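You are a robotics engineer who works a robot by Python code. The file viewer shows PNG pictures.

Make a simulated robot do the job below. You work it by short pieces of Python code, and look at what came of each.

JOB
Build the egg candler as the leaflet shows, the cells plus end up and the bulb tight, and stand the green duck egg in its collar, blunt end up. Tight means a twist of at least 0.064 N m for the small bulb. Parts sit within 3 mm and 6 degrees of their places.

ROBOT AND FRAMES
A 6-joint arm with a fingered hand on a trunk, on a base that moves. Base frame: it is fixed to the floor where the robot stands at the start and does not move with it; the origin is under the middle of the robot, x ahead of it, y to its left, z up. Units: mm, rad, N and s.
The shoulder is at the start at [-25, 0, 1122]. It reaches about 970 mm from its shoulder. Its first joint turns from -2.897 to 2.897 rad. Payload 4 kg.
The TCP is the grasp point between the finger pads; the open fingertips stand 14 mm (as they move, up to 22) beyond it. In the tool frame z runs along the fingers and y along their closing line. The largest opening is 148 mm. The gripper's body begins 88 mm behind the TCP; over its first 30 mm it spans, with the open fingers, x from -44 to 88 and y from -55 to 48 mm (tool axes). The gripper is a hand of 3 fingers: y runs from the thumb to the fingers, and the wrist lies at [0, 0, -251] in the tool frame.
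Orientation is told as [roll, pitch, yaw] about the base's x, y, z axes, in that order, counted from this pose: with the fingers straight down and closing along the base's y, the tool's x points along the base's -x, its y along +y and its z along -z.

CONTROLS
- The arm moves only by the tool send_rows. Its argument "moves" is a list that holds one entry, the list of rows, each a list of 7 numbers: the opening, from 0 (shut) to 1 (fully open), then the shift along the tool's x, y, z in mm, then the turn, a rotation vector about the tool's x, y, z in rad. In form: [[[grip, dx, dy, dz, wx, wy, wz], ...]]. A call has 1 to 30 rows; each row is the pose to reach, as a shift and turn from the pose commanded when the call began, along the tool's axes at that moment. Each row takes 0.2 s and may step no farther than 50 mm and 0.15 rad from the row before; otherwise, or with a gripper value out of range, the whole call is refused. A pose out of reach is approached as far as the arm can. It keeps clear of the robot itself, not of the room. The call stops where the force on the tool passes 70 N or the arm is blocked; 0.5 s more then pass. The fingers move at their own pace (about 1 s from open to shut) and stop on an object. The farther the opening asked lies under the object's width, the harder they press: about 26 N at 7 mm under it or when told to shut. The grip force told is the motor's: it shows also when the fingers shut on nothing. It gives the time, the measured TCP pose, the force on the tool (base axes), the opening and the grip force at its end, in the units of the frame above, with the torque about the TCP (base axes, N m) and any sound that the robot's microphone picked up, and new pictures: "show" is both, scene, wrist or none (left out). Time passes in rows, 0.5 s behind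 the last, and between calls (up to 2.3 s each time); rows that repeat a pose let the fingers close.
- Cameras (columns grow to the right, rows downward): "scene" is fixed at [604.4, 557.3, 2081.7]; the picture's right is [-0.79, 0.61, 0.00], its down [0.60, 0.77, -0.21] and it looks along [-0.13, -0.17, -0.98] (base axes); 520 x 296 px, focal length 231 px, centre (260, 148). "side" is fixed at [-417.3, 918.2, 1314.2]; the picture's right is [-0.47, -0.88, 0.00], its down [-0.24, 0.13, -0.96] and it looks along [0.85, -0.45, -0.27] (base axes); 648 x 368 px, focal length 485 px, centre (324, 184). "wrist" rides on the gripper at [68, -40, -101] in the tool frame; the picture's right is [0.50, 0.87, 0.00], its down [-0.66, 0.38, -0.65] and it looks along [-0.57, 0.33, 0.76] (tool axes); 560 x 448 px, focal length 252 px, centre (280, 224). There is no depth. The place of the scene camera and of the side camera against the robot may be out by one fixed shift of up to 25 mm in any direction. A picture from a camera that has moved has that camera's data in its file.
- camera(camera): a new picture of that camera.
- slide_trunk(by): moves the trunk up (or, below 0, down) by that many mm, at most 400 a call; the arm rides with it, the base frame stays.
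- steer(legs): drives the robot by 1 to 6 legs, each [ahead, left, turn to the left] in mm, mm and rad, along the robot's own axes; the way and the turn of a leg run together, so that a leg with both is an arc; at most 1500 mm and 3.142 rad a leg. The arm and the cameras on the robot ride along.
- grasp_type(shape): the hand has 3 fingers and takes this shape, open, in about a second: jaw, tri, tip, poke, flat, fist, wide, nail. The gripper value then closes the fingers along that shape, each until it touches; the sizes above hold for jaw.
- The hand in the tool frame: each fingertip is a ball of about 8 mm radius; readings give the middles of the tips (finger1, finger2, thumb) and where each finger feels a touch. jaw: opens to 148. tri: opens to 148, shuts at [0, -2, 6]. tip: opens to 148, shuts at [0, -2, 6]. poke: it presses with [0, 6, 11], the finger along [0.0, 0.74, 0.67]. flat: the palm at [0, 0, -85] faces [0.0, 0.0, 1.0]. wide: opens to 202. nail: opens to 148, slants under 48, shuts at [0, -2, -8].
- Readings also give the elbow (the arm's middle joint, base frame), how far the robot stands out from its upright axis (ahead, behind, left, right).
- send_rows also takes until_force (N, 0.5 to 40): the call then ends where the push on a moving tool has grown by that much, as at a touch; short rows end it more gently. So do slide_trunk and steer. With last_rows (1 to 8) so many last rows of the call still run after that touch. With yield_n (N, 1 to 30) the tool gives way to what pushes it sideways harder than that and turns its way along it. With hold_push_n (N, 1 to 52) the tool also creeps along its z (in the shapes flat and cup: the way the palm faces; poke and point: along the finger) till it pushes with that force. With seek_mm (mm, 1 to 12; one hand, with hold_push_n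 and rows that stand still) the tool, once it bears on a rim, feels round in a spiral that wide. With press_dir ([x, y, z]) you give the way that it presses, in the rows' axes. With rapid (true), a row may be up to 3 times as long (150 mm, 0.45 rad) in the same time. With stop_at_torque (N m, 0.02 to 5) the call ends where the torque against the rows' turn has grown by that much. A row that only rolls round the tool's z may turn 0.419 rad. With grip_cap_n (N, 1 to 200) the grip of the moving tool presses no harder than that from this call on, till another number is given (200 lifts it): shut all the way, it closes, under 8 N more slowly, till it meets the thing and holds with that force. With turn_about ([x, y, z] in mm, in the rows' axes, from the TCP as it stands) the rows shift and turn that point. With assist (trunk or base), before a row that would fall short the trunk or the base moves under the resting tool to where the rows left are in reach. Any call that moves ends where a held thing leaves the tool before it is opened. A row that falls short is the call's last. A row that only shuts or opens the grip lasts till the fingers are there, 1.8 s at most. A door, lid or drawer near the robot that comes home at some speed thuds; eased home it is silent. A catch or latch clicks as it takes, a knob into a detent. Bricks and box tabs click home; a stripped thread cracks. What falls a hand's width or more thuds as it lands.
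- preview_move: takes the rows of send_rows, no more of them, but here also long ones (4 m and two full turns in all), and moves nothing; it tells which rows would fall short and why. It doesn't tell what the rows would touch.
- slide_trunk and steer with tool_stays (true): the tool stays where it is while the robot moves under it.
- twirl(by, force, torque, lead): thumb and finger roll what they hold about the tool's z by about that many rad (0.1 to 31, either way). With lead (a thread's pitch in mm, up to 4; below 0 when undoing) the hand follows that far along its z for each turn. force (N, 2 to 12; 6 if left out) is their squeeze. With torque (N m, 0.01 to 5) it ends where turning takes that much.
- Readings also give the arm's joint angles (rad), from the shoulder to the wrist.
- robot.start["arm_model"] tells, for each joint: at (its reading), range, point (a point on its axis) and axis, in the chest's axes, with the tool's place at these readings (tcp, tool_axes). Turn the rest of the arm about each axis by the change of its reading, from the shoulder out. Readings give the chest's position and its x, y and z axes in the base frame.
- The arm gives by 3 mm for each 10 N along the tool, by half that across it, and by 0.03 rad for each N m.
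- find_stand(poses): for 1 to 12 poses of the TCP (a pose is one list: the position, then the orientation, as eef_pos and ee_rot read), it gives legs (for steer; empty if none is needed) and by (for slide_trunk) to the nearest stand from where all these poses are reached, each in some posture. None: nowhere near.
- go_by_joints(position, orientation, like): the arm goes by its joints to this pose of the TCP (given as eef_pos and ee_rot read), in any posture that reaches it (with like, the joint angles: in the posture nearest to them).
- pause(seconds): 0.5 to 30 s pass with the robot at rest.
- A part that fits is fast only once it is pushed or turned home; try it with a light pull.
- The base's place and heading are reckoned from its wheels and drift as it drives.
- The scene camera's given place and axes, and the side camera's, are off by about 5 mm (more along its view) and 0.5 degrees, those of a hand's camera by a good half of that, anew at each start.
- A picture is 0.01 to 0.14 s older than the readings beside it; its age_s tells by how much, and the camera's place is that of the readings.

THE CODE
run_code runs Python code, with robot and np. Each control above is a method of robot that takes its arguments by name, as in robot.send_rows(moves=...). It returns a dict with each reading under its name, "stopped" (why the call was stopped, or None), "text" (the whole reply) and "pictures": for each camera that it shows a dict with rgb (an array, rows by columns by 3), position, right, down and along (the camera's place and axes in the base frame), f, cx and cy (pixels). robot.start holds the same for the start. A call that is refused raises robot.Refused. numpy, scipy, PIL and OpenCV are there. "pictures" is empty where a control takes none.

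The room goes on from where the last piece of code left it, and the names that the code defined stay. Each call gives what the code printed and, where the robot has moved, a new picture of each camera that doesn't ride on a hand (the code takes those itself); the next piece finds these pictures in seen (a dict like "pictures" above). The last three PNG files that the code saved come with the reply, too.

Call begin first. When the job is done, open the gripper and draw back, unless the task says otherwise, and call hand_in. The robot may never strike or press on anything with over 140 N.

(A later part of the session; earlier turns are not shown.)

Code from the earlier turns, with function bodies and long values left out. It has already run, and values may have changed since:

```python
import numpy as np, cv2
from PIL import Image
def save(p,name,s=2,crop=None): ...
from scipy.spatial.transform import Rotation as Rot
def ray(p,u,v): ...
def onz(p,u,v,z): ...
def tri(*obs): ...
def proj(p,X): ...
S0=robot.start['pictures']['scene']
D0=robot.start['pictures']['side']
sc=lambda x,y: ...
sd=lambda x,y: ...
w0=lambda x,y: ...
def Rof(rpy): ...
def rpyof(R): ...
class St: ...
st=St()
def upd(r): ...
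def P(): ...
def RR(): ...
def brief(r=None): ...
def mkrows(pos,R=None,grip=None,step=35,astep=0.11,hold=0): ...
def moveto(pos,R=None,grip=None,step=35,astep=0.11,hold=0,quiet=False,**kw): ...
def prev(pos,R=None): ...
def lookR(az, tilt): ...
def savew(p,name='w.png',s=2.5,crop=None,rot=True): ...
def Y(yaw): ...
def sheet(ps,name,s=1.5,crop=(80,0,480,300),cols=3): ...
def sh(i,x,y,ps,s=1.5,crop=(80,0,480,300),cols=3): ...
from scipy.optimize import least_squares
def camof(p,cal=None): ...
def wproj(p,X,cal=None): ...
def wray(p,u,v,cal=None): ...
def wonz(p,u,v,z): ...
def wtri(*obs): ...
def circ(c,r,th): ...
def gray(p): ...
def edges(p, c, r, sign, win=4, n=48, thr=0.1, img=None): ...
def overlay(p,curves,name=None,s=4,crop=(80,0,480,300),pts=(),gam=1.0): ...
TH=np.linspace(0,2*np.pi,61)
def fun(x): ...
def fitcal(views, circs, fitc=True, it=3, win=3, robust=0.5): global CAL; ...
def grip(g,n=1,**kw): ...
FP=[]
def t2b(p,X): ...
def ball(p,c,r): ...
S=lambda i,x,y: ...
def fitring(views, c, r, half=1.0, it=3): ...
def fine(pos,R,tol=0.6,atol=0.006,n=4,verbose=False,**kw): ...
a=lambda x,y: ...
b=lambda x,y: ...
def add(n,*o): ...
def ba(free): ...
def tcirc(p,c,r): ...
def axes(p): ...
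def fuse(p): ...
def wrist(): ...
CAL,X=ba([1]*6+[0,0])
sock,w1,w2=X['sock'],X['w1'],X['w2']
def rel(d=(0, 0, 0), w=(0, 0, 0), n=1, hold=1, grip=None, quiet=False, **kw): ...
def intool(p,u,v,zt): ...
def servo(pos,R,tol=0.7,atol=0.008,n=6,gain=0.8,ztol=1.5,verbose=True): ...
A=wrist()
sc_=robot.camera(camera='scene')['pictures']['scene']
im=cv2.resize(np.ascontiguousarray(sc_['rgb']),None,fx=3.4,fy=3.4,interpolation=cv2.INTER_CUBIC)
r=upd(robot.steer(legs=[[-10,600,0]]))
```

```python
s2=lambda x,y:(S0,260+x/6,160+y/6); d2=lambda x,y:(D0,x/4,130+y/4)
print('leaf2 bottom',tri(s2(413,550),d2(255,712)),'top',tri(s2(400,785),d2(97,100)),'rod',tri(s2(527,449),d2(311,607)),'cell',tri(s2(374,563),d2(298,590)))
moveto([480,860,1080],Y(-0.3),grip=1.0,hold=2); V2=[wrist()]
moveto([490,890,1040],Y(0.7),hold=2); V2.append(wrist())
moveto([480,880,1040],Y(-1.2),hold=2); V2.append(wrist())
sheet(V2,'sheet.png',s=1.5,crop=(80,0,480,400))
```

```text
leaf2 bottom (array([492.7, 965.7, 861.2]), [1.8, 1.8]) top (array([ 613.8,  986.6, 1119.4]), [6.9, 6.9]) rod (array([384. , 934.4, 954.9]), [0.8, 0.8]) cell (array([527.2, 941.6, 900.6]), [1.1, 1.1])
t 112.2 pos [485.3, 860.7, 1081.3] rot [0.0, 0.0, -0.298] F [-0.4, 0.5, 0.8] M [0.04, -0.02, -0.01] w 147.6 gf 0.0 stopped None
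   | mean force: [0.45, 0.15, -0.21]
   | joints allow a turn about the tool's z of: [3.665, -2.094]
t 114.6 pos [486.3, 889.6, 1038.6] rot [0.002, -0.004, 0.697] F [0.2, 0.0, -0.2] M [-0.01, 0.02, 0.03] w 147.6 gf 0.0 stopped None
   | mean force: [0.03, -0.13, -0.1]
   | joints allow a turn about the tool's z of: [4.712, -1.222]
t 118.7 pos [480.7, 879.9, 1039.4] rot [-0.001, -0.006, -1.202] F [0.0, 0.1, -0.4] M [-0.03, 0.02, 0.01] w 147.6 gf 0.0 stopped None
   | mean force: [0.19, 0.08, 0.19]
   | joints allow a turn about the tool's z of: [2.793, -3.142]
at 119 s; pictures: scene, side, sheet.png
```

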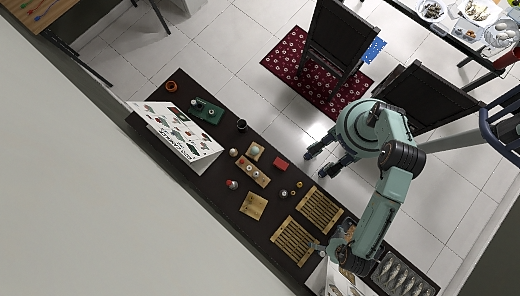

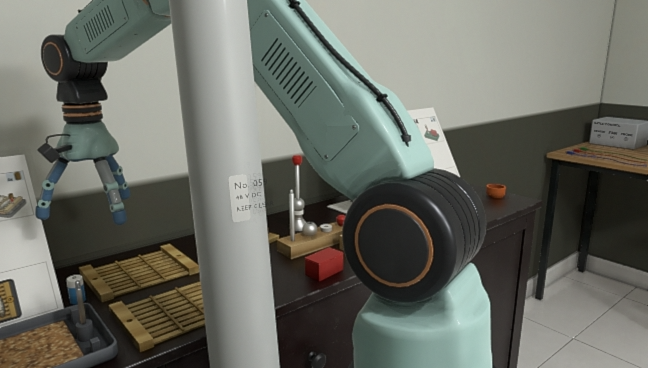

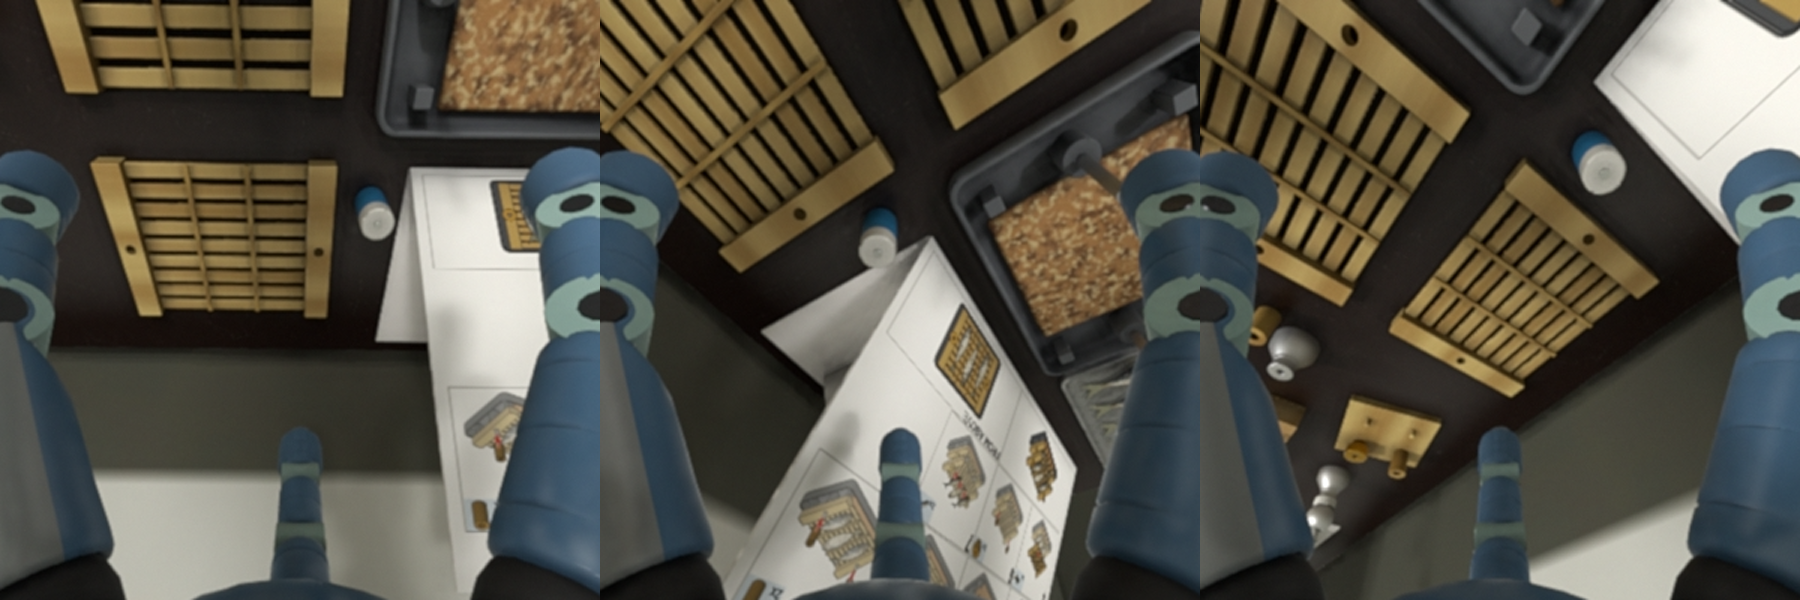

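```python
T=lambda i,x,y: sh(i,x,y,V2,crop=(80,0,480,400))
cell2,e=wtri(T(0,378,224),T(1,877,252),T(2,1605,173));print(cell2,e)
lb,e=wtri(T(0,411,168),T(1,931,236),T(2,1594,82));print('leaflet corner',lb,e)
print('foot back corner',wtri(T(0,376,342),T(1,762,330)))
# edge line of the leaflet: intersect the planes from two views
def plane(o1,o2):
    o,d1=wray(*o1);_,d2=wray(*o2);n=np.cross(d1,d2);return n/np.linalg.norm(n),o
pl=[plane(T(0,411,168),T(0,456,590)),plane(T(1,931,236),T(1,720,598)),plane(T(2,1594,82),T(2,1735,243))]
for z in (860,900,940,980,1020,1060,1100):
    N=np.array([n for n,o in pl]);bb=np.array([n@o for n,o in pl])-N[:,2]*z
    print(z,np.linalg.lstsq(N[:,:2],bb,rcond=None)[:2])
print('rack',wtri(T(0,336,166),T(1,893,170),T(2,1526,160)))
print('bottom dir',wonz(*T(0,525,168),856),wonz(*T(1,1075,465),856))
# finger joints in the tool frame, from the closing pictures
for p in FP[1:4]:
    pass
def fingerpt(p,u,v,az,off):
    o,d=wray(p,u,v);o=p['R'].T@(o-p['tcp']);d=p['R'].T@d
    e=np.array([np.cos(az),np.sin(az),0]);n=np.array([np.sin(az),-np.cos(az),0])
    t=(off-o@n)/(d@n);x=o+d*t;return x@e,x[2]
for p,pip,dip in[(FP[1],(736,211),(605,129)),(FP[2],(1492-800,215),(1360-800,147)),(FP[3],(641,825-600),(514,767-600))]:
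    print([fingerpt(p,80+u/2,100+v/2,np.radians(30),10) for u,v in(pip,dip)])
```

```text
[519.2 931.5 897.7] [0.6, 0.1, 0.5]
leaflet corner [483.1 953.2 857.4] [0.5, 0.3, 0.2]
foot back corner (array([667.8, 990.5, 858.8]), [1.5, 1.5])
860 (array([484.4, 953.3]), array([0.3]))
900 (array([504.4, 956.2]), array([0.7]))
940 (array([524.4, 959.1]), array([1.2]))
980 (array([544.3, 961.9]), array([1.8]))
1020 (array([564.3, 964.8]), array([2.5]))
1060 (array([584.3, 967.7]), array([3.4]))
1100 (array([604.3, 970.5]), array([4.5]))
rack (array([492.9, 893. , 862.4]), [0.9, 0.6, 0.7])
bottom dir [ 462.6 1045.7  856. ] [ 396.5 1359.2  856. ]
[(np.float64(59.87596650760025), np.float64(-44.72928187809168)), (np.float64(51.49205247798845), np.float64(-12.989506985153469))]
[(np.float64(55.05873268893061), np.float64(-42.446601921306204)), (np.float64(42.82392139174911), np.float64(-12.133475082437101))]
[(np.float64(48.48768921415083), np.float64(-40.59258303265109)), (np.float64(33.18809782318073), np.float64(-11.727887785681702))]
at 119 s; pictures: none, as the robot has not moved
```

```python
def handpts(w):
    rt=w/2+5; rd=np.interp(w,[24,43,59,148],[33,43,51.5,85]); rp=np.interp(w,[24,43,59,148],[48.5,55,60,72])
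    out=[]
    for az in np.radians([30,150,270]):
        e=np.array([np.cos(az),np.sin(az),0]);k=np.array([0,0,1.])
        ch=[(36,-98,16),(rp,-42,13),(rd,-12,12),(rt,5,10)]
        for (r1,z1,s1),(r2,z2,s2) in zip(ch,ch[1:]):
            for t in np.linspace(0,1,6): out.append([*(e*(r1+(r2-r1)*t)+k*(z1+(z2-z1)*t)),s1+(s2-s1)*t])
    for z in np.arange(-98,-260,-12):
        for az in np.arange(0,6.28,0.4): out.append([38*np.cos(az),38*np.sin(az),z,12])
    out+= [[68,-40,-101,25],[60,-35,-125,22]]
    return np.array(out)
def plate_clear(pos,R,w,c,u,lu,v,lv):
    H=handpts(w);X=pos+H[:,:3]@R.T-c
    q=np.clip(X@u,0,lu)[:,None]*u+np.clip(X@v,0,lv)[:,None]*v
    d=np.linalg.norm(X-q,axis=1)-H[:,3];i=np.argmin(d);return d[i],H[i,:3]
u2=np.array([120,17.2,240.]);u2/=np.linalg.norm(u2);v2=np.array([-0.2,0.98,0]);v2-=u2*(u2@v2);v2/=np.linalg.norm(v2)
def tilted(yaw,tilt,az):
    # wrist leans toward base azimuth az
    return Rot.from_rotvec(np.array([-np.sin(az),np.cos(az),0])*tilt).as_matrix()@Y(yaw)
g2=np.array([519.2,931.5,893])
for tilt in (0,8,12,16,20,25):
    best=max(((plate_clear(g2,tilted(np.radians(y),np.radians(tilt),np.radians(az)),42,lb,u2,295,v2,420)[0],y,az) for y in range(-150,60,5) for az in range(150,330,15)))
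    print(tilt,best,plate_clear(g2,tilted(*np.radians([best[1],tilt,best[2]])),42,lb,u2,295,v2,420))
```

```text
0 (np.float64(-3.8857933812854384), -5, 315) (np.float64(-3.8857933812854384), array([-28. ,  25.7, -98. ]))
8 (np.float64(2.9764762909443316), 10, 285) (np.float64(2.9764762909443316), array([-34.4,  19.9, -86.8]))
12 (np.float64(5.253873950924358), 15, 300) (np.float64(5.253873950924358), array([-28. ,  25.7, -98. ]))
16 (np.float64(7.944142708871205), 15, 300) (np.float64(7.944142708871205), array([22.5, 13. ,  5. ]))
20 (np.float64(10.288886954144253), -100, 300) (np.float64(10.288886954144253), array([ -0., -26.,   5.]))
25 (np.float64(13.052611827835829), 30, 315) (np.float64(13.052611827835829), array([-15.8,  34.6, -98. ]))
at 119 s; pictures: none, as the robot has not moved
```

```python
tips2=np.array([519.2,931.5,885.])
res=[]
for y in range(0,40,5):
  for az in range(255,330,15):
    Rg=tilted(np.radians(y),np.radians(19),np.radians(az)); g=tips2-Rg[:,2]*5
    res.append((round(plate_clear(g,Rg,42,lb,u2,295,v2,420)[0],1),y,az))
print(sorted(res)[-6:])
Rg=tilted(np.radians(20),np.radians(19),np.radians(285)); g2=tips2-Rg[:,2]*5
print([round(plate_clear(g2-Rg[:,2]*s_,Rg,44,lb,u2,295,v2,420)[0],1) for s_ in range(0,130,10)])
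prev(g2,Rg)
moveto([490,860,1030],Rg,grip=0.3,quiet=True)
moveto(g2-Rg[:,2]*100,Rg,quiet=True)
A=servo(g2-Rg[:,2]*50,Rg,tol=1.2,n=2)
edge=np.array([lb,lb+u2*295])
overlay(A,[circ(cell2-[0,0,1.2],13.2,TH),circ(cell2-[0,0,48],13.2,TH),lb+np.linspace(0,250,20)[:,None]*u2],'o.png',s=3,crop=(60,20,500,420));
```

```text
[(np.float64(8.1), 30, 315), (np.float64(8.3), 15, 285), (np.float64(8.7), 15, 300), (np.float64(10.3), 20, 285), (np.float64(10.4), 25, 300), (np.float64(10.7), 20, 300)]
[np.float64(10.4), np.float64(11.5), np.float64(11.4), np.float64(11.9), np.float64(11.6), np.float64(12.3), np.float64(13.9), np.float64(16.1), np.float64(18.5), np.float64(21.5), np.float64(24.9), np.float64(28.7), np.float64(32.7)]
every row is in reach
fingertips at the last pose, as now bent (base frame): [[438.0, 944.0, 896.0], [571.0, 992.0, 900.0], [545.0, 859.0, 858.0]]
  err [  3.3 -16.7  49.1] [-4.5  6.1 -2. ]
  err [ 1.7 -0.7 -2. ] [ 3.  -0.1  3.7]
  err [1.2 0.9 1.3] [ 3.6 -0.4  4.6]
at 125 s; pictures: scene, side, o.png
```

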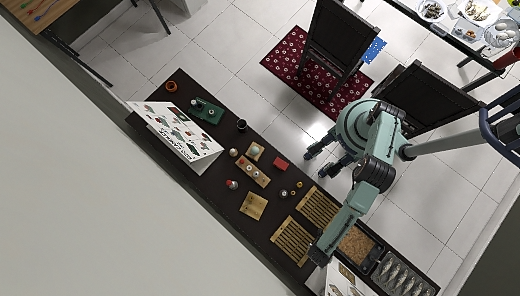

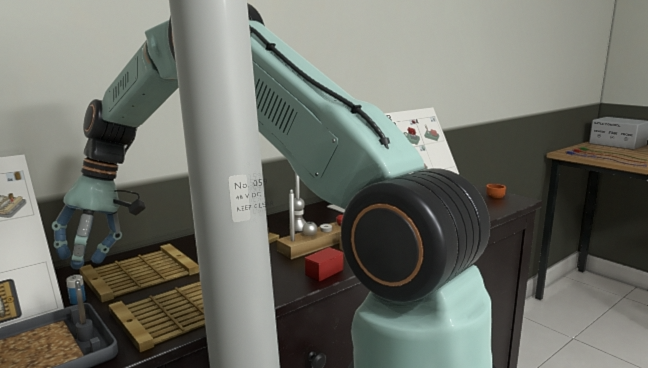

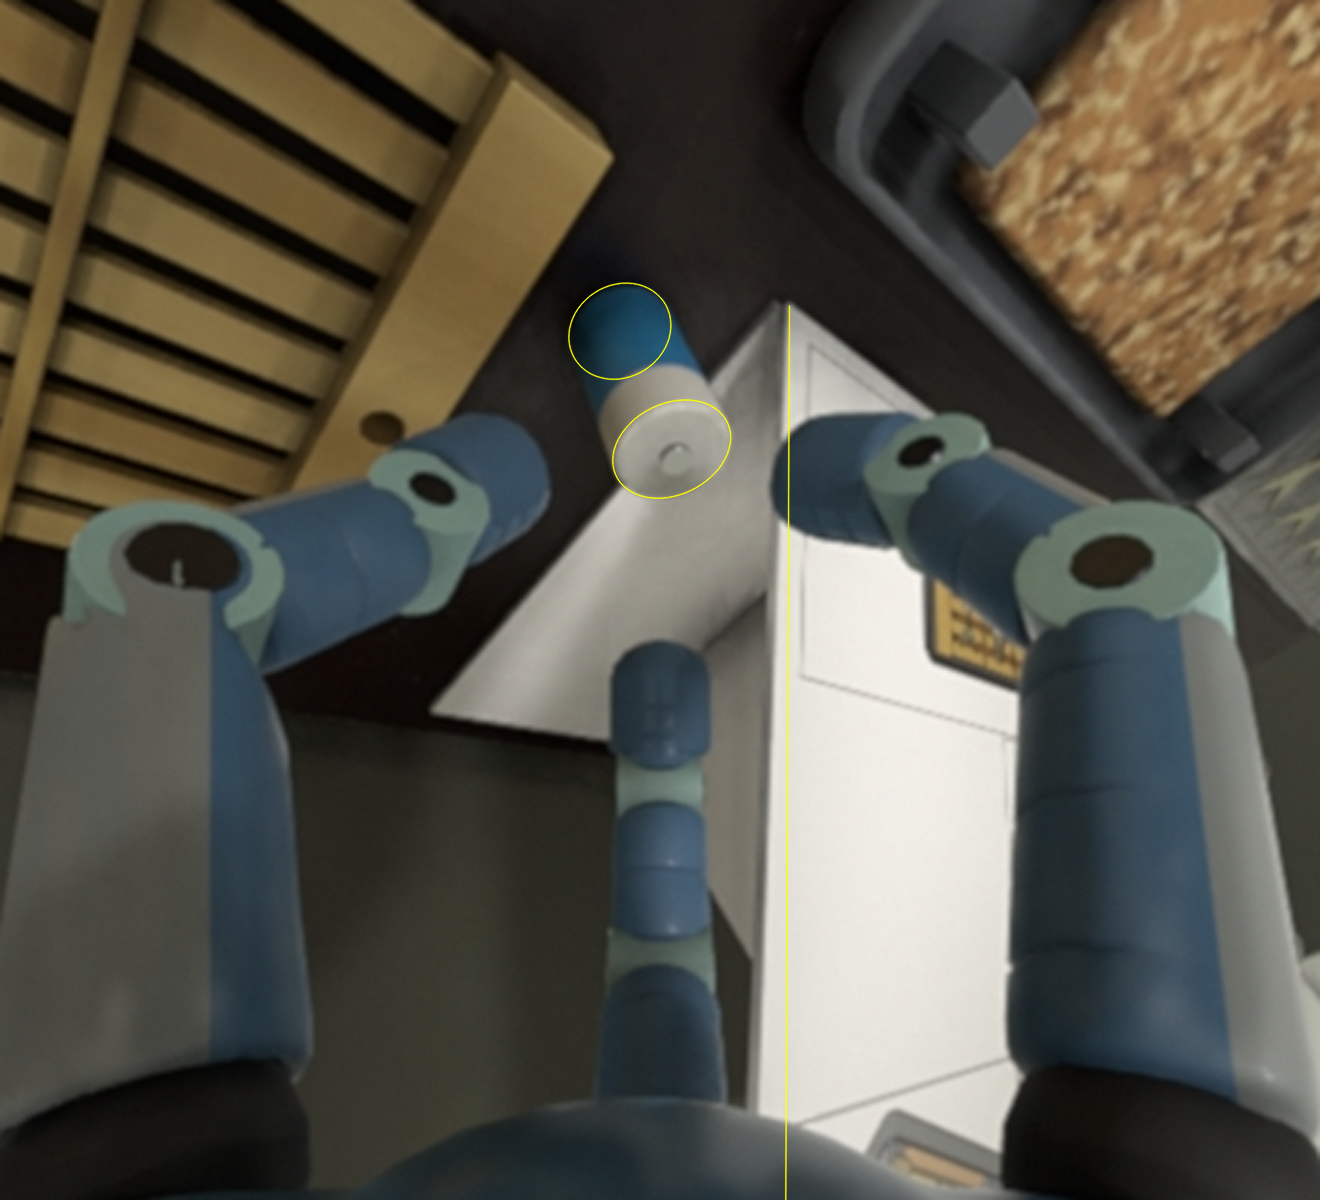

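```python
d=g2-A['tcp']
r=rel(d*0.6,n=8,hold=2,until_force=2.5)
if not r['stopped']:
    A=wrist(); r=rel(g2-A['tcp'],n=6,hold=2,until_force=2.5)
A=wrist(); print(A['tcp']-g2)
if not r['stopped']:
    r=grip(0.0,n=2,grip_cap_n=7); brief(); print(r['fingertips'])
B=wrist()
ims=[overlay(p,[circ(cell2-[0,0,1.2],13.2,TH),circ(cell2-[0,0,48],13.2,TH)],s=3.5,crop=(150,100,410,340)) for p in [A,B]]
Image.fromarray(np.hstack(ims)).save('o.png')
```

```text
t 127.1 pos [518.3, 924.3, 908.7] rot [0.334, -0.031, 0.347] F [-1.0, 0.1, 0.0] M [-0.02, -0.01, -0.01] w 43.6 gf 0.0 stopped None
   | mean force: [-0.02, 0.36, 0.18]
   | joints allow a turn about the tool's z of: [4.712, -1.222]
t 128.9 pos [519.5, 929.4, 889.9] rot [0.334, -0.031, 0.347] F [-0.2, -1.0, 0.0] M [-0.02, 0.01, 0.04] w 43.6 gf 0.0 stopped None
   | mean force: [0.1, 0.3, -0.34]
   | joints allow a turn about the tool's z of: [4.712, -1.222]
[ 0.4 -0.6 -0.1]
t 130.5 pos [519.5, 929.4, 889.8] rot [0.334, -0.031, 0.347] F [-0.6, -0.6, -0.1] M [-0.02, 0.01, -0.02] w 22.4 gf 5.3 stopped None
   | mean force: [0.07, 0.0, -0.15]
   | touch: [[11.6, 8.4, 4.5], [-11.3, 7.0, 5.3], [0.8, -13.0, 7.3]]
   | joints allow a turn about the tool's z of: [4.712, -1.222]
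[[18.1, 9.6, 6.4], [-16.2, 9.1, 5.6], [-0.6, -17.6, 6.6]]
at 131 s; pictures: scene, side, o.png
```

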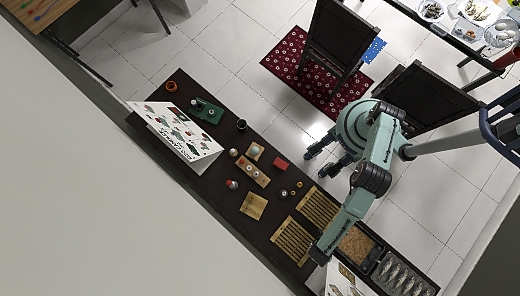

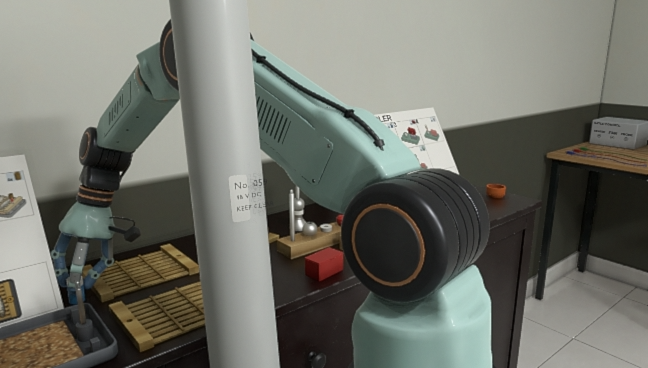

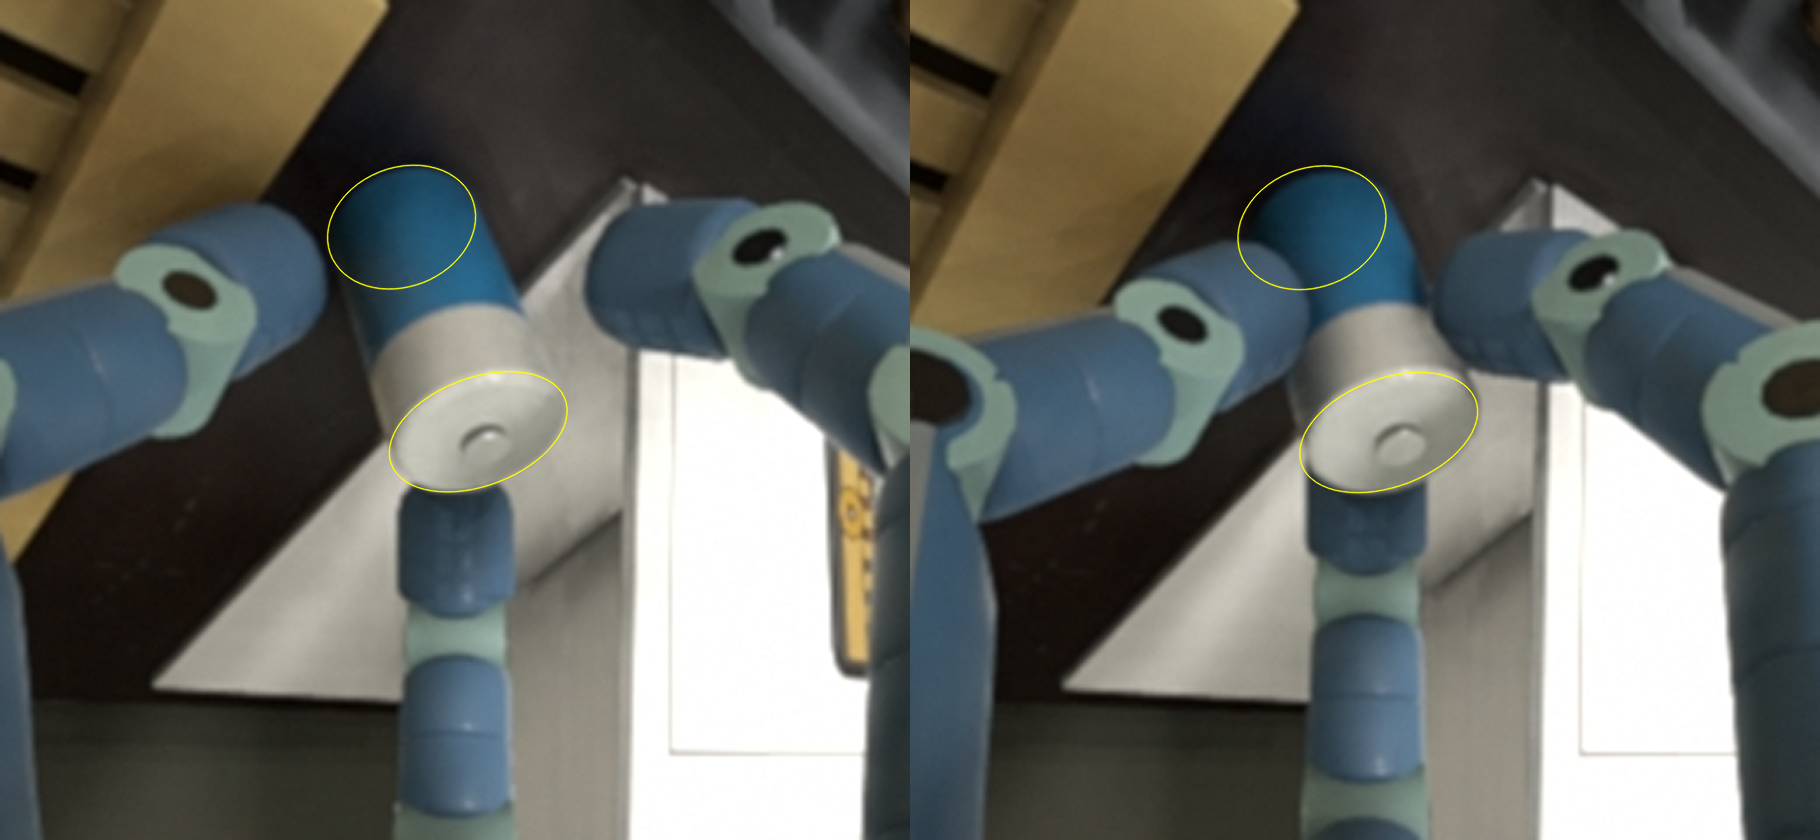

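```python
r=rel([1,-3,10],n=3,hold=2,grip_cap_n=12)
r=rel(-Rg[:,2]*25+[0,-3,0],n=4,hold=3,grip_cap_n=20)
A=wrist()
r=rel(-Rg[:,2]*90+[-10,-20,0],n=6,hold=1)
B=wrist()
ims=[overlay(p,[],s=3.5,crop=(150,100,410,340)) for p in [A,B]]
Image.fromarray(np.hstack(ims)).save('o.png')
```

```text
t 131.7 pos [519.9, 925.5, 900.0] rot [0.334, -0.031, 0.347] F [0.0, -0.2, -1.1] M [-0.05, 0.01, 0.02] w 22.5 gf 11.6 stopped None
   | mean force: [-0.05, 0.52, -0.08]
   | touch: [[12.5, 7.9, 4.3], [-11.0, 7.0, 4.6], [-0.3, -12.5, 6.7]]
   | joints allow a turn about the tool's z of: [4.712, -1.222]
t 133.2 pos [522.0, 916.0, 925.3] rot [0.334, -0.031, 0.347] F [-0.5, 0.0, -1.0] M [0.01, 0.01, -0.01] w 22.4 gf 19.8 stopped None
   | mean force: [-0.11, 0.37, -0.15]
   | touch: [[11.3, 6.7, 5.3], [-11.4, 6.8, 4.6], [-0.5, -11.6, 6.5]]
   | joints allow a turn about the tool's z of: [4.712, -1.222]
t 135.0 pos [522.1, 869.1, 1008.8] rot [0.334, -0.031, 0.347] F [-0.3, -0.4, -1.1] M [0.02, -0.02, 0.01] w 22.6 gf 20.0 stopped None
   | touch: [[11.8, 7.6, 4.7], [-11.2, 7.3, 5.5], [-0.1, -12.1, 5.8]]
   | joints allow a turn about the tool's z of: [4.712, -1.222]
at 135 s; pictures: scene, side, o.png
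```

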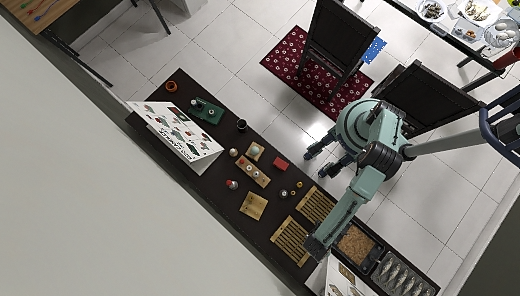

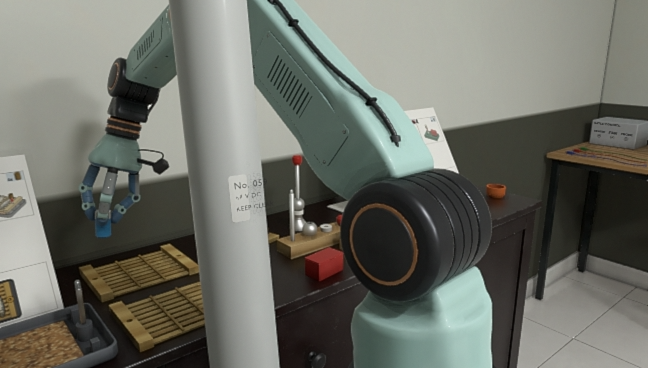

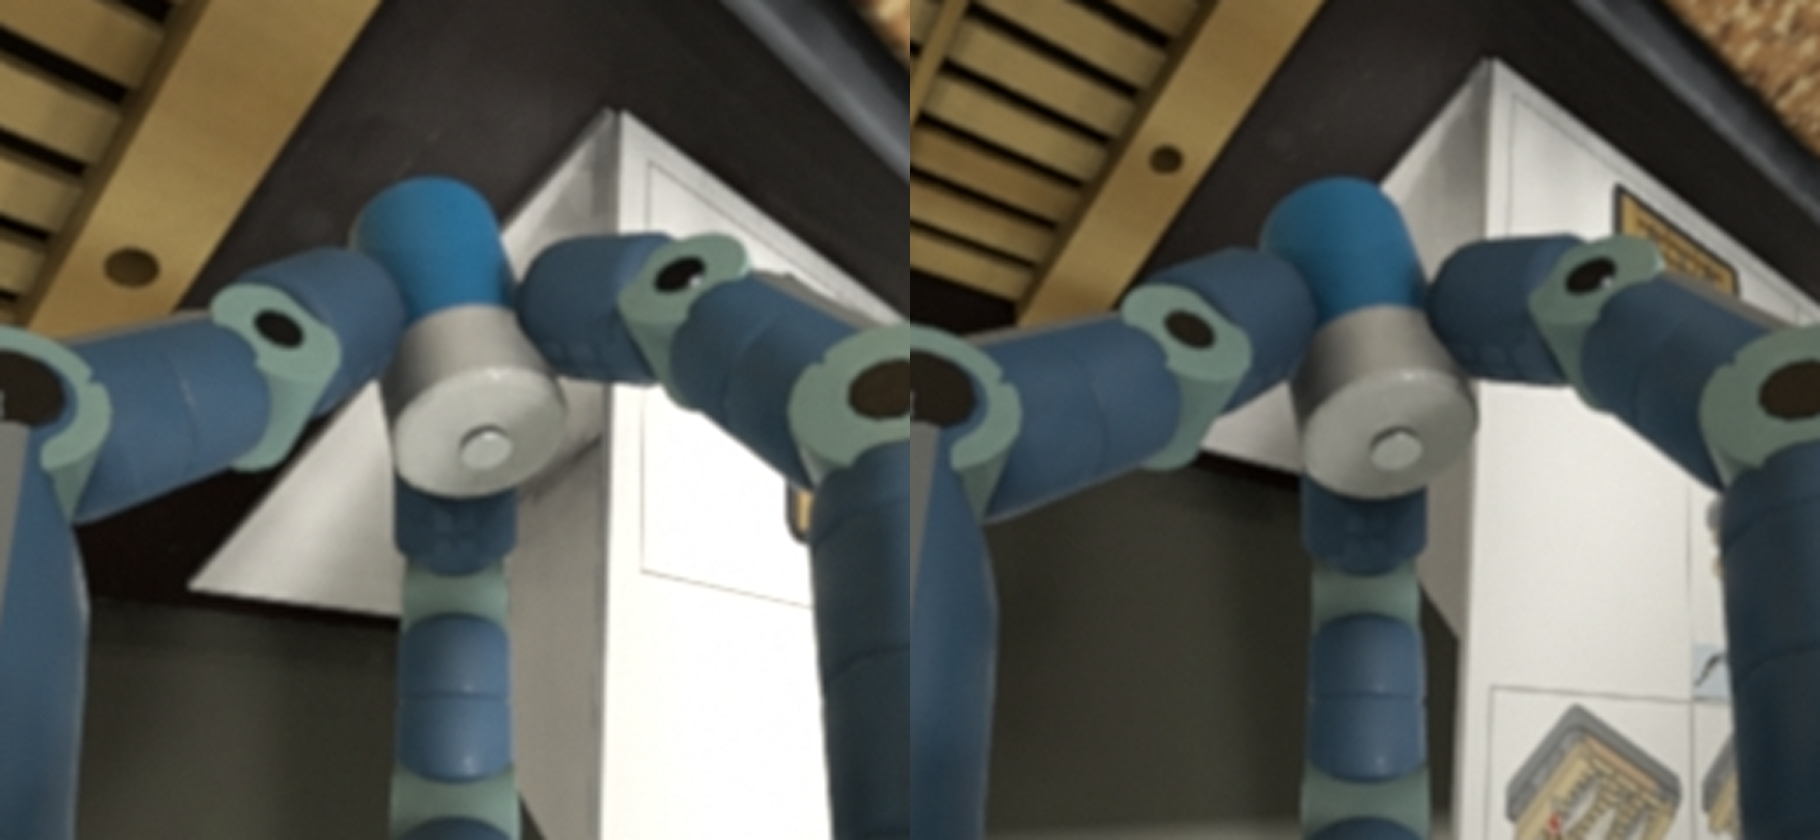

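```python
moveto([400,720,1180],tilted(-0.6,np.radians(10),np.radians(230)),step=25)
x,y,h=st.r['robot x, y, heading']
d=Rot.from_euler('z',-h).as_matrix()@np.array([5-x,30-y,0])
r=upd(robot.steer(legs=[[float(d[0]),float(d[1]),float(-h)]])); brief(); print(r['robot x, y, heading'])
A=wrist(); save(A,'w.png',2)
```

```text
t 137.7 pos [397.9, 715.7, 1180.8] rot [0.17, -0.015, -0.605] F [0.6, 0.2, -0.1] M [-0.01, 0.03, 0.0] w 22.7 gf 19.8 stopped None
   | touch: [[12.0, 7.6, 5.4], [-11.7, 6.7, 4.7], [0.1, -12.1, 5.9]]
   | joints allow a turn about the tool's z of: [3.665, -2.094]
t 143.0 pos [421.4, 148.8, 1180.1] rot [0.17, -0.015, -0.619] F [-0.7, 0.1, -0.9] M [0.01, -0.02, 0.01] w 22.2 gf 19.9 stopped None
   | touch: [[11.5, 7.6, 4.9], [-11.1, 8.5, 4.9], [0.1, -11.9, 5.7]]
[3.4, 37.3, 0.002]
at 143 s; pictures: scene, side, w.png
```

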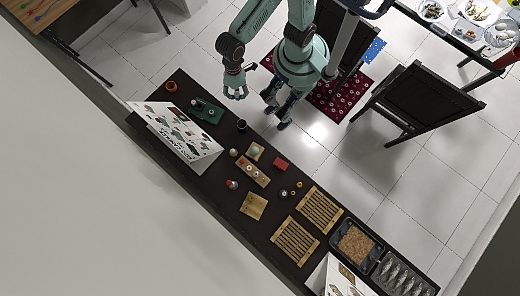

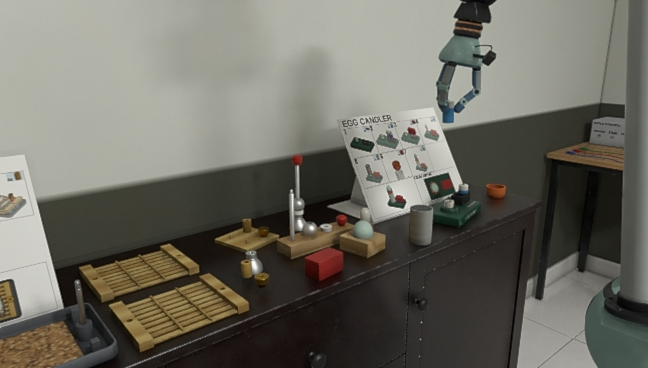

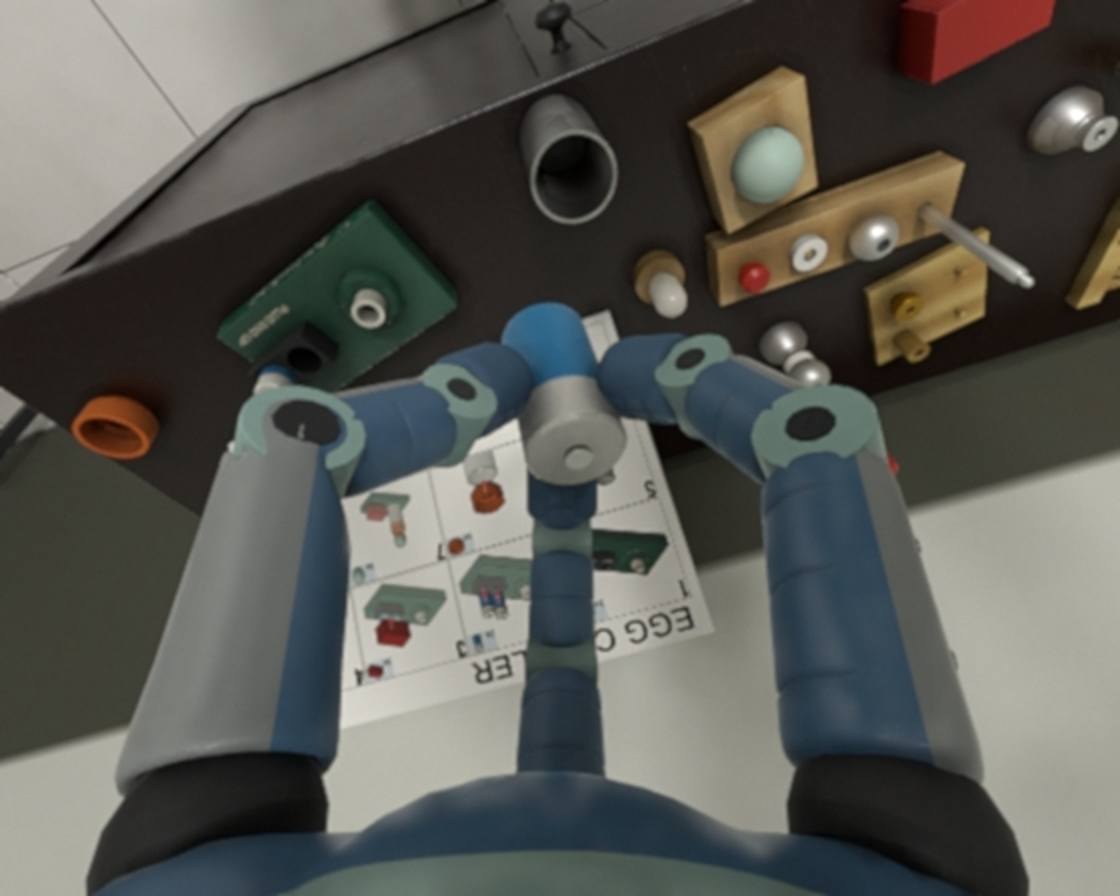

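```python
def circ3(c,ax,r,th=TH):
    ax=ax/np.linalg.norm(ax);e1=np.cross(ax,[0.1,1,0]);e1/=np.linalg.norm(e1);e2=np.cross(ax,e1)
    return c+r*(np.cos(th)[:,None]*e1+np.sin(th)[:,None]*e2)
TF=np.linspace(0,2*np.pi,721)
def dcurve(p,C,pts):
    q=wproj(p,C); return np.array([np.linalg.norm(q-x,axis=1).min() for x in pts])
print('drift check',wproj(A,sock)*2,wproj(A,X['leaf'])*2,wproj(A,X['wash'])*2)
overlay(A,[],'o.png',s=10,crop=(230,140,330,260),gam=0.8);
```

```text
drift check [355.4 315.4] [598.3 315. ] [797.2 260.6]
at 143 s; pictures: o.png
```

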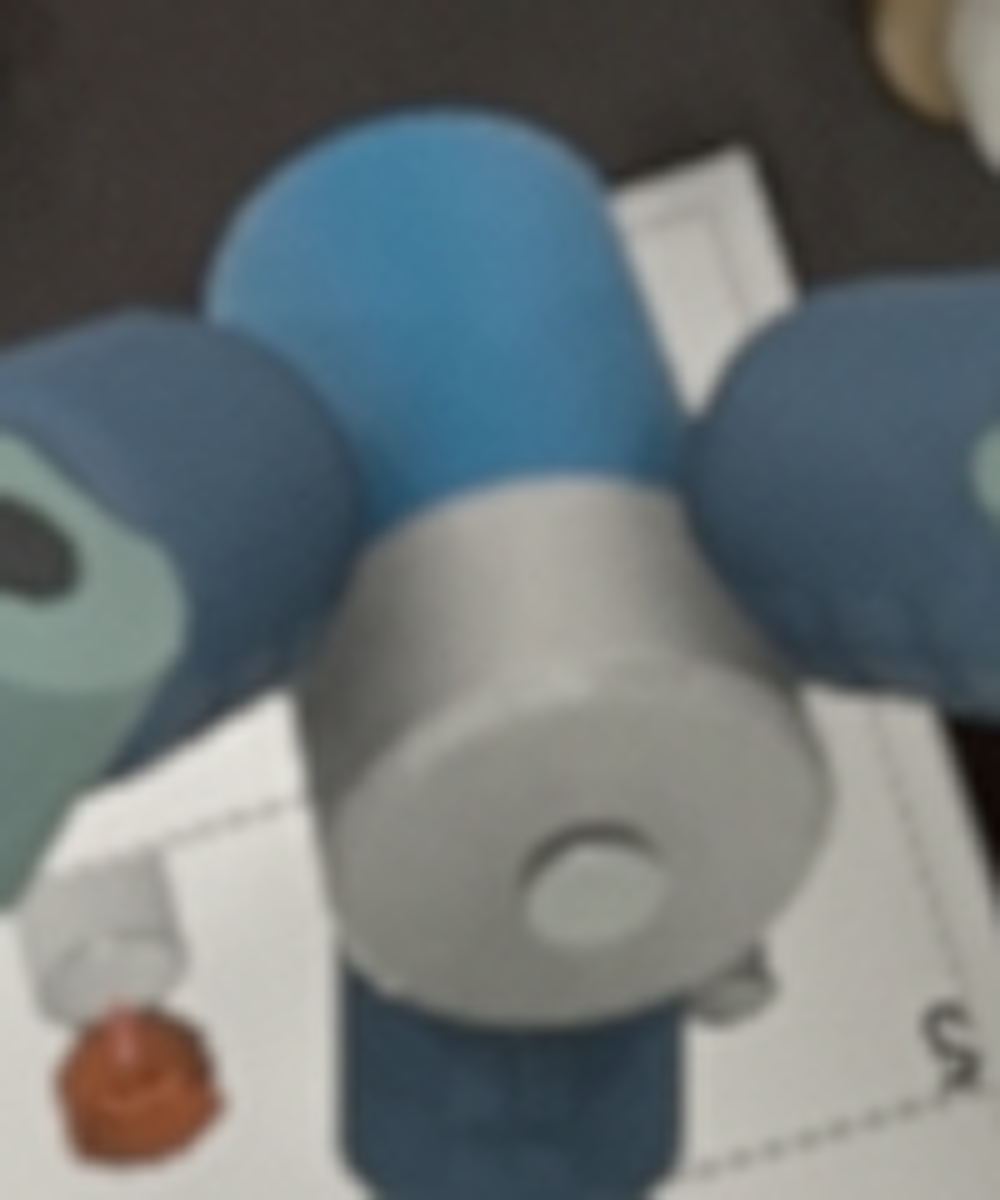

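```python
z10=lambda L:np.array([(230+x/10,140+y/10) for x,y in L])
top=z10([(832,790),(790,900),(700,985),(600,1020),(500,1025),(400,998),(340,930)])
bot=z10([(205,300),(240,210),(320,135),(440,106),(540,130),(600,185)])
nub=z10([(598,893)])[0]
tch=np.array([[11.6,7.4,4.9],[-11.3,7.4,4.9],[-0.1,-12.0,6.0]])
def cellfit(x):
    c=x[:3];ax=np.array([x[3],x[4],1]);ax/=np.linalg.norm(ax)
    r1=dcurve(A,t2b(A,circ3(c+ax*0.5,ax,13.1,TF)),top); r2=dcurve(A,t2b(A,circ3(c+ax*46.3,ax,13.0,TF)),bot)
    r3=wproj(A,t2b(A,c-ax*1.5))-nub
    d=tch-c; r4=(np.linalg.norm(d-np.outer(d@ax,ax),axis=1)-12.9)*2
    return np.r_[r1,r2,r3,r4]
s=least_squares(cellfit,[0,3,-6,0,-0.23],diff_step=None,x_scale=[1,1,1,.02,.02]);print(s.x*[1,1,1,100,100],s.fun)
cc=s.x[:3];cax=np.array([s.x[3],s.x[4],1]);cax/=np.linalg.norm(cax);print(np.degrees(np.arccos(cax[2])))
overlay(A,[t2b(A,circ3(cc,cax,13.1)),t2b(A,circ3(cc+cax*46.5,cax,13.1))],'o.png',s=8,crop=(230,140,330,260),gam=0.8);
```

```text
[ -0.    5.2  -7.3   4.  -26.6] [ 0.5  0.7  0.7  0.6  0.2  0.4  1.1  0.3  0.4  0.3  0.3  0.1  0.1 -0.5
  0.2 -1.1 -0.2  0.7]
15.065465767895535
at 143 s; pictures: o.png
```

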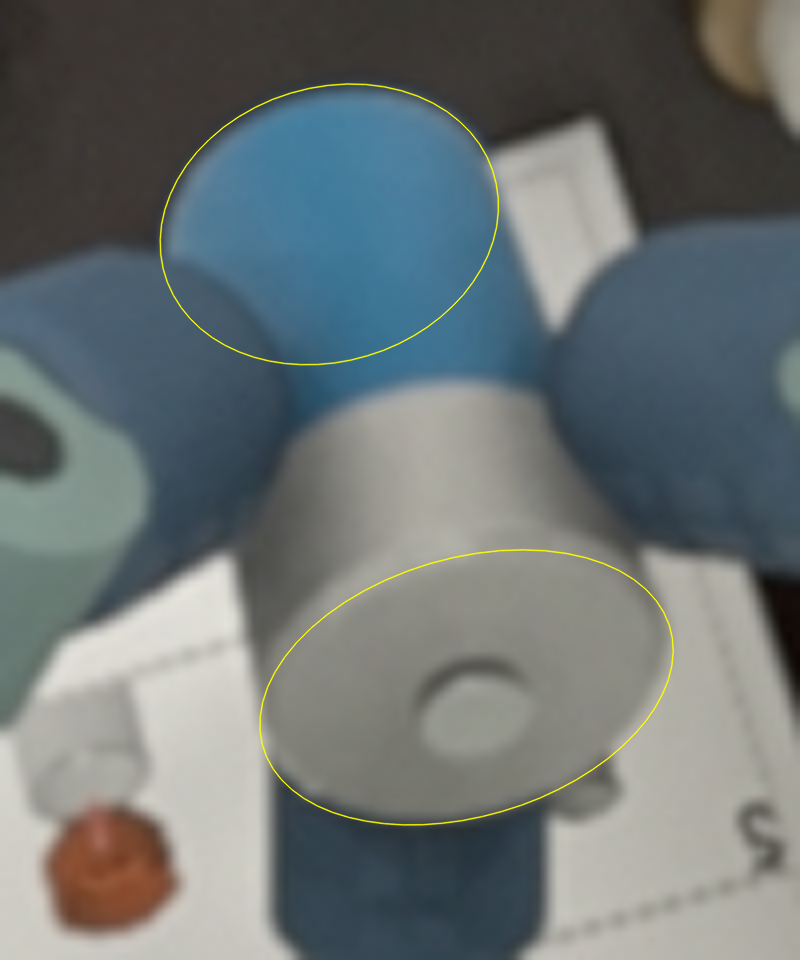

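```python
dr=np.mean([wonz(A,368/2,311/2,901.2)-sock,wonz(A,609/2,311/2,856)-X['leaf'],wonz(A,808/2,254/2,889.6)-X['wash']],0);print(dr)
tube=wonz(A,573/2,180/2,935.3);print(tube)
def cyl_clear(pos,R,w,c,r,ztop):
    H=handpts(w);Xh=pos+H[:,:3]@R.T
    dr_=np.hypot(Xh[:,0]-c[0],Xh[:,1]-c[1])-r;dz=Xh[:,2]-ztop
    return (np.hypot(np.maximum(dr_,0),np.maximum(dz,0))-H[:,3]).min()
def upright(yaw,ax):
    v=Y(yaw)@ax; c=np.cross(v,[0,0,-1.]); return Rot.from_rotvec(c/np.linalg.norm(c)*np.arcsin(np.linalg.norm(c))).as_matrix()@Y(yaw)
spot=np.array([548,135,849.5])+dr
Rs=upright(-0.6,cax); ps=spot-Rs@(cc+cax*47)
u1=np.array([0.473,0.114,0.874]);v1=X['leafR']-X['leaf'];v1/=np.linalg.norm(v1)
print(ps,cyl_clear(ps,Rs,50,tube,28,936),plate_clear(ps,Rs,50,X['leaf']+dr,u1,300,v1,420))
moveto(ps+[0,0,110],Rs,step=25,quiet=True)
A=servo(ps+[0,0,15],Rs,tol=1.5,n=2)
r=rel([0,0,-22],n=12,hold=2,until_force=2.5)
B=wrist();print(B['tcp']-ps)
save(np.hstack([A['rgb'],B['rgb']]),'w.png',1.5)
```

```text
[-3.1  9.8  0. ]
[449.8 189.6 935.3]
[543.4 142.  888.1] 20.07895264569484 (np.float64(38.8171247313162), array([-40.5,  23.4, -12. ]))
  err [ 0.5  2.8 95.8] [0.4 1.8 4.2]
  err [ 1.5 -2.9 -0.4] [ 1.  -1.6  5.5]
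  err [-0.1 -0.2 -1.5] [ 0.3  0.8 -3.2]
t 150.4 pos [542.6, 142.8, 889.0] rot [0.259, -0.038, -0.608] F [0.2, 0.4, -0.4] M [-0.01, -0.02, 0.01] w 22.2 gf 19.8 stopped stopped in row 9: the force on the tool changed by as much as was asked; the commanded pose now lies on the row's line, as far along as the tool got
   | touch: [[12.0, 9.5, 4.8], [-10.7, 8.5, 4.8], [-0.2, -10.5, 5.9]]
   | joints allow a turn about the tool's z of: [4.014, -1.745]
   | stopped in row 9: the force on the tool changed by as much as was asked; the commanded pose now lies on the row's line, as far along as the tool got
[-0.8  0.1  0.8]
at 150 s; pictures: scene, side, w.png
```

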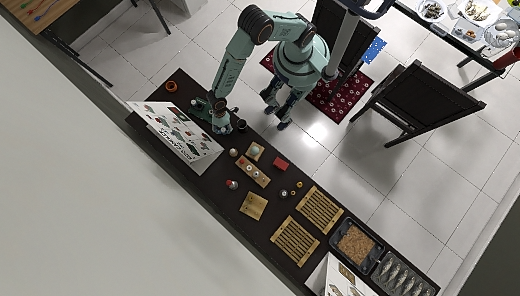

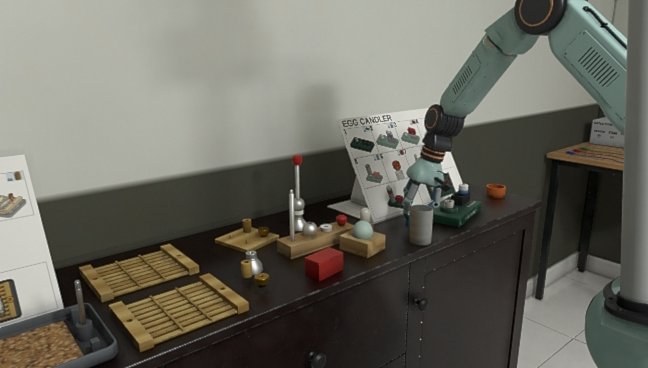

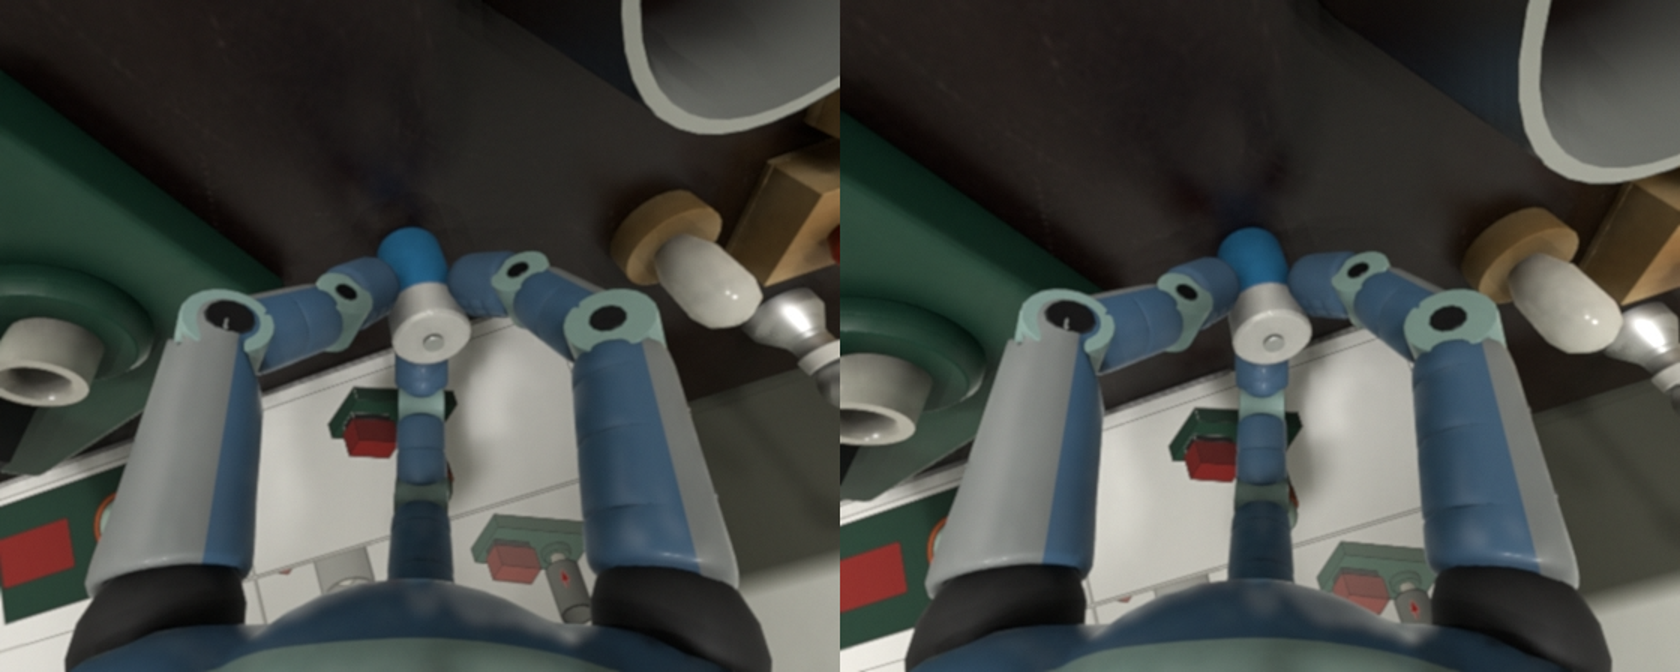

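```python
grip(0.0,n=2,grip_cap_n=5)
grip(0.3,n=2)
rel([0,-3,45],n=4,hold=1)
C2=[wrist()]
moveto([540,100,985],Y(-0.8),grip=0.8,hold=2,quiet=True); C2.append(wrist())
VB2=[]
for yaw,pp in [(0.3,[550,-20,975]),(-1.0,[550,-20,965]),(-2.2,[550,-10,965]),(-3.4,[545,0,975])]:
    moveto(pp,Y(yaw),hold=2,quiet=True); VB2.append(wrist())
sheet(VB2+C2,'sheet.png')
```

```text
t 153.7 pos [541.3, 138.9, 933.7] rot [0.259, -0.038, -0.608] F [-0.4, -0.1, -0.6] M [-0.01, -0.01, 0.01] w 44.3 gf 0.0 stopped None
   | joints allow a turn about the tool's z of: [4.014, -1.92]
at 166 s; pictures: scene, side, sheet.png
```

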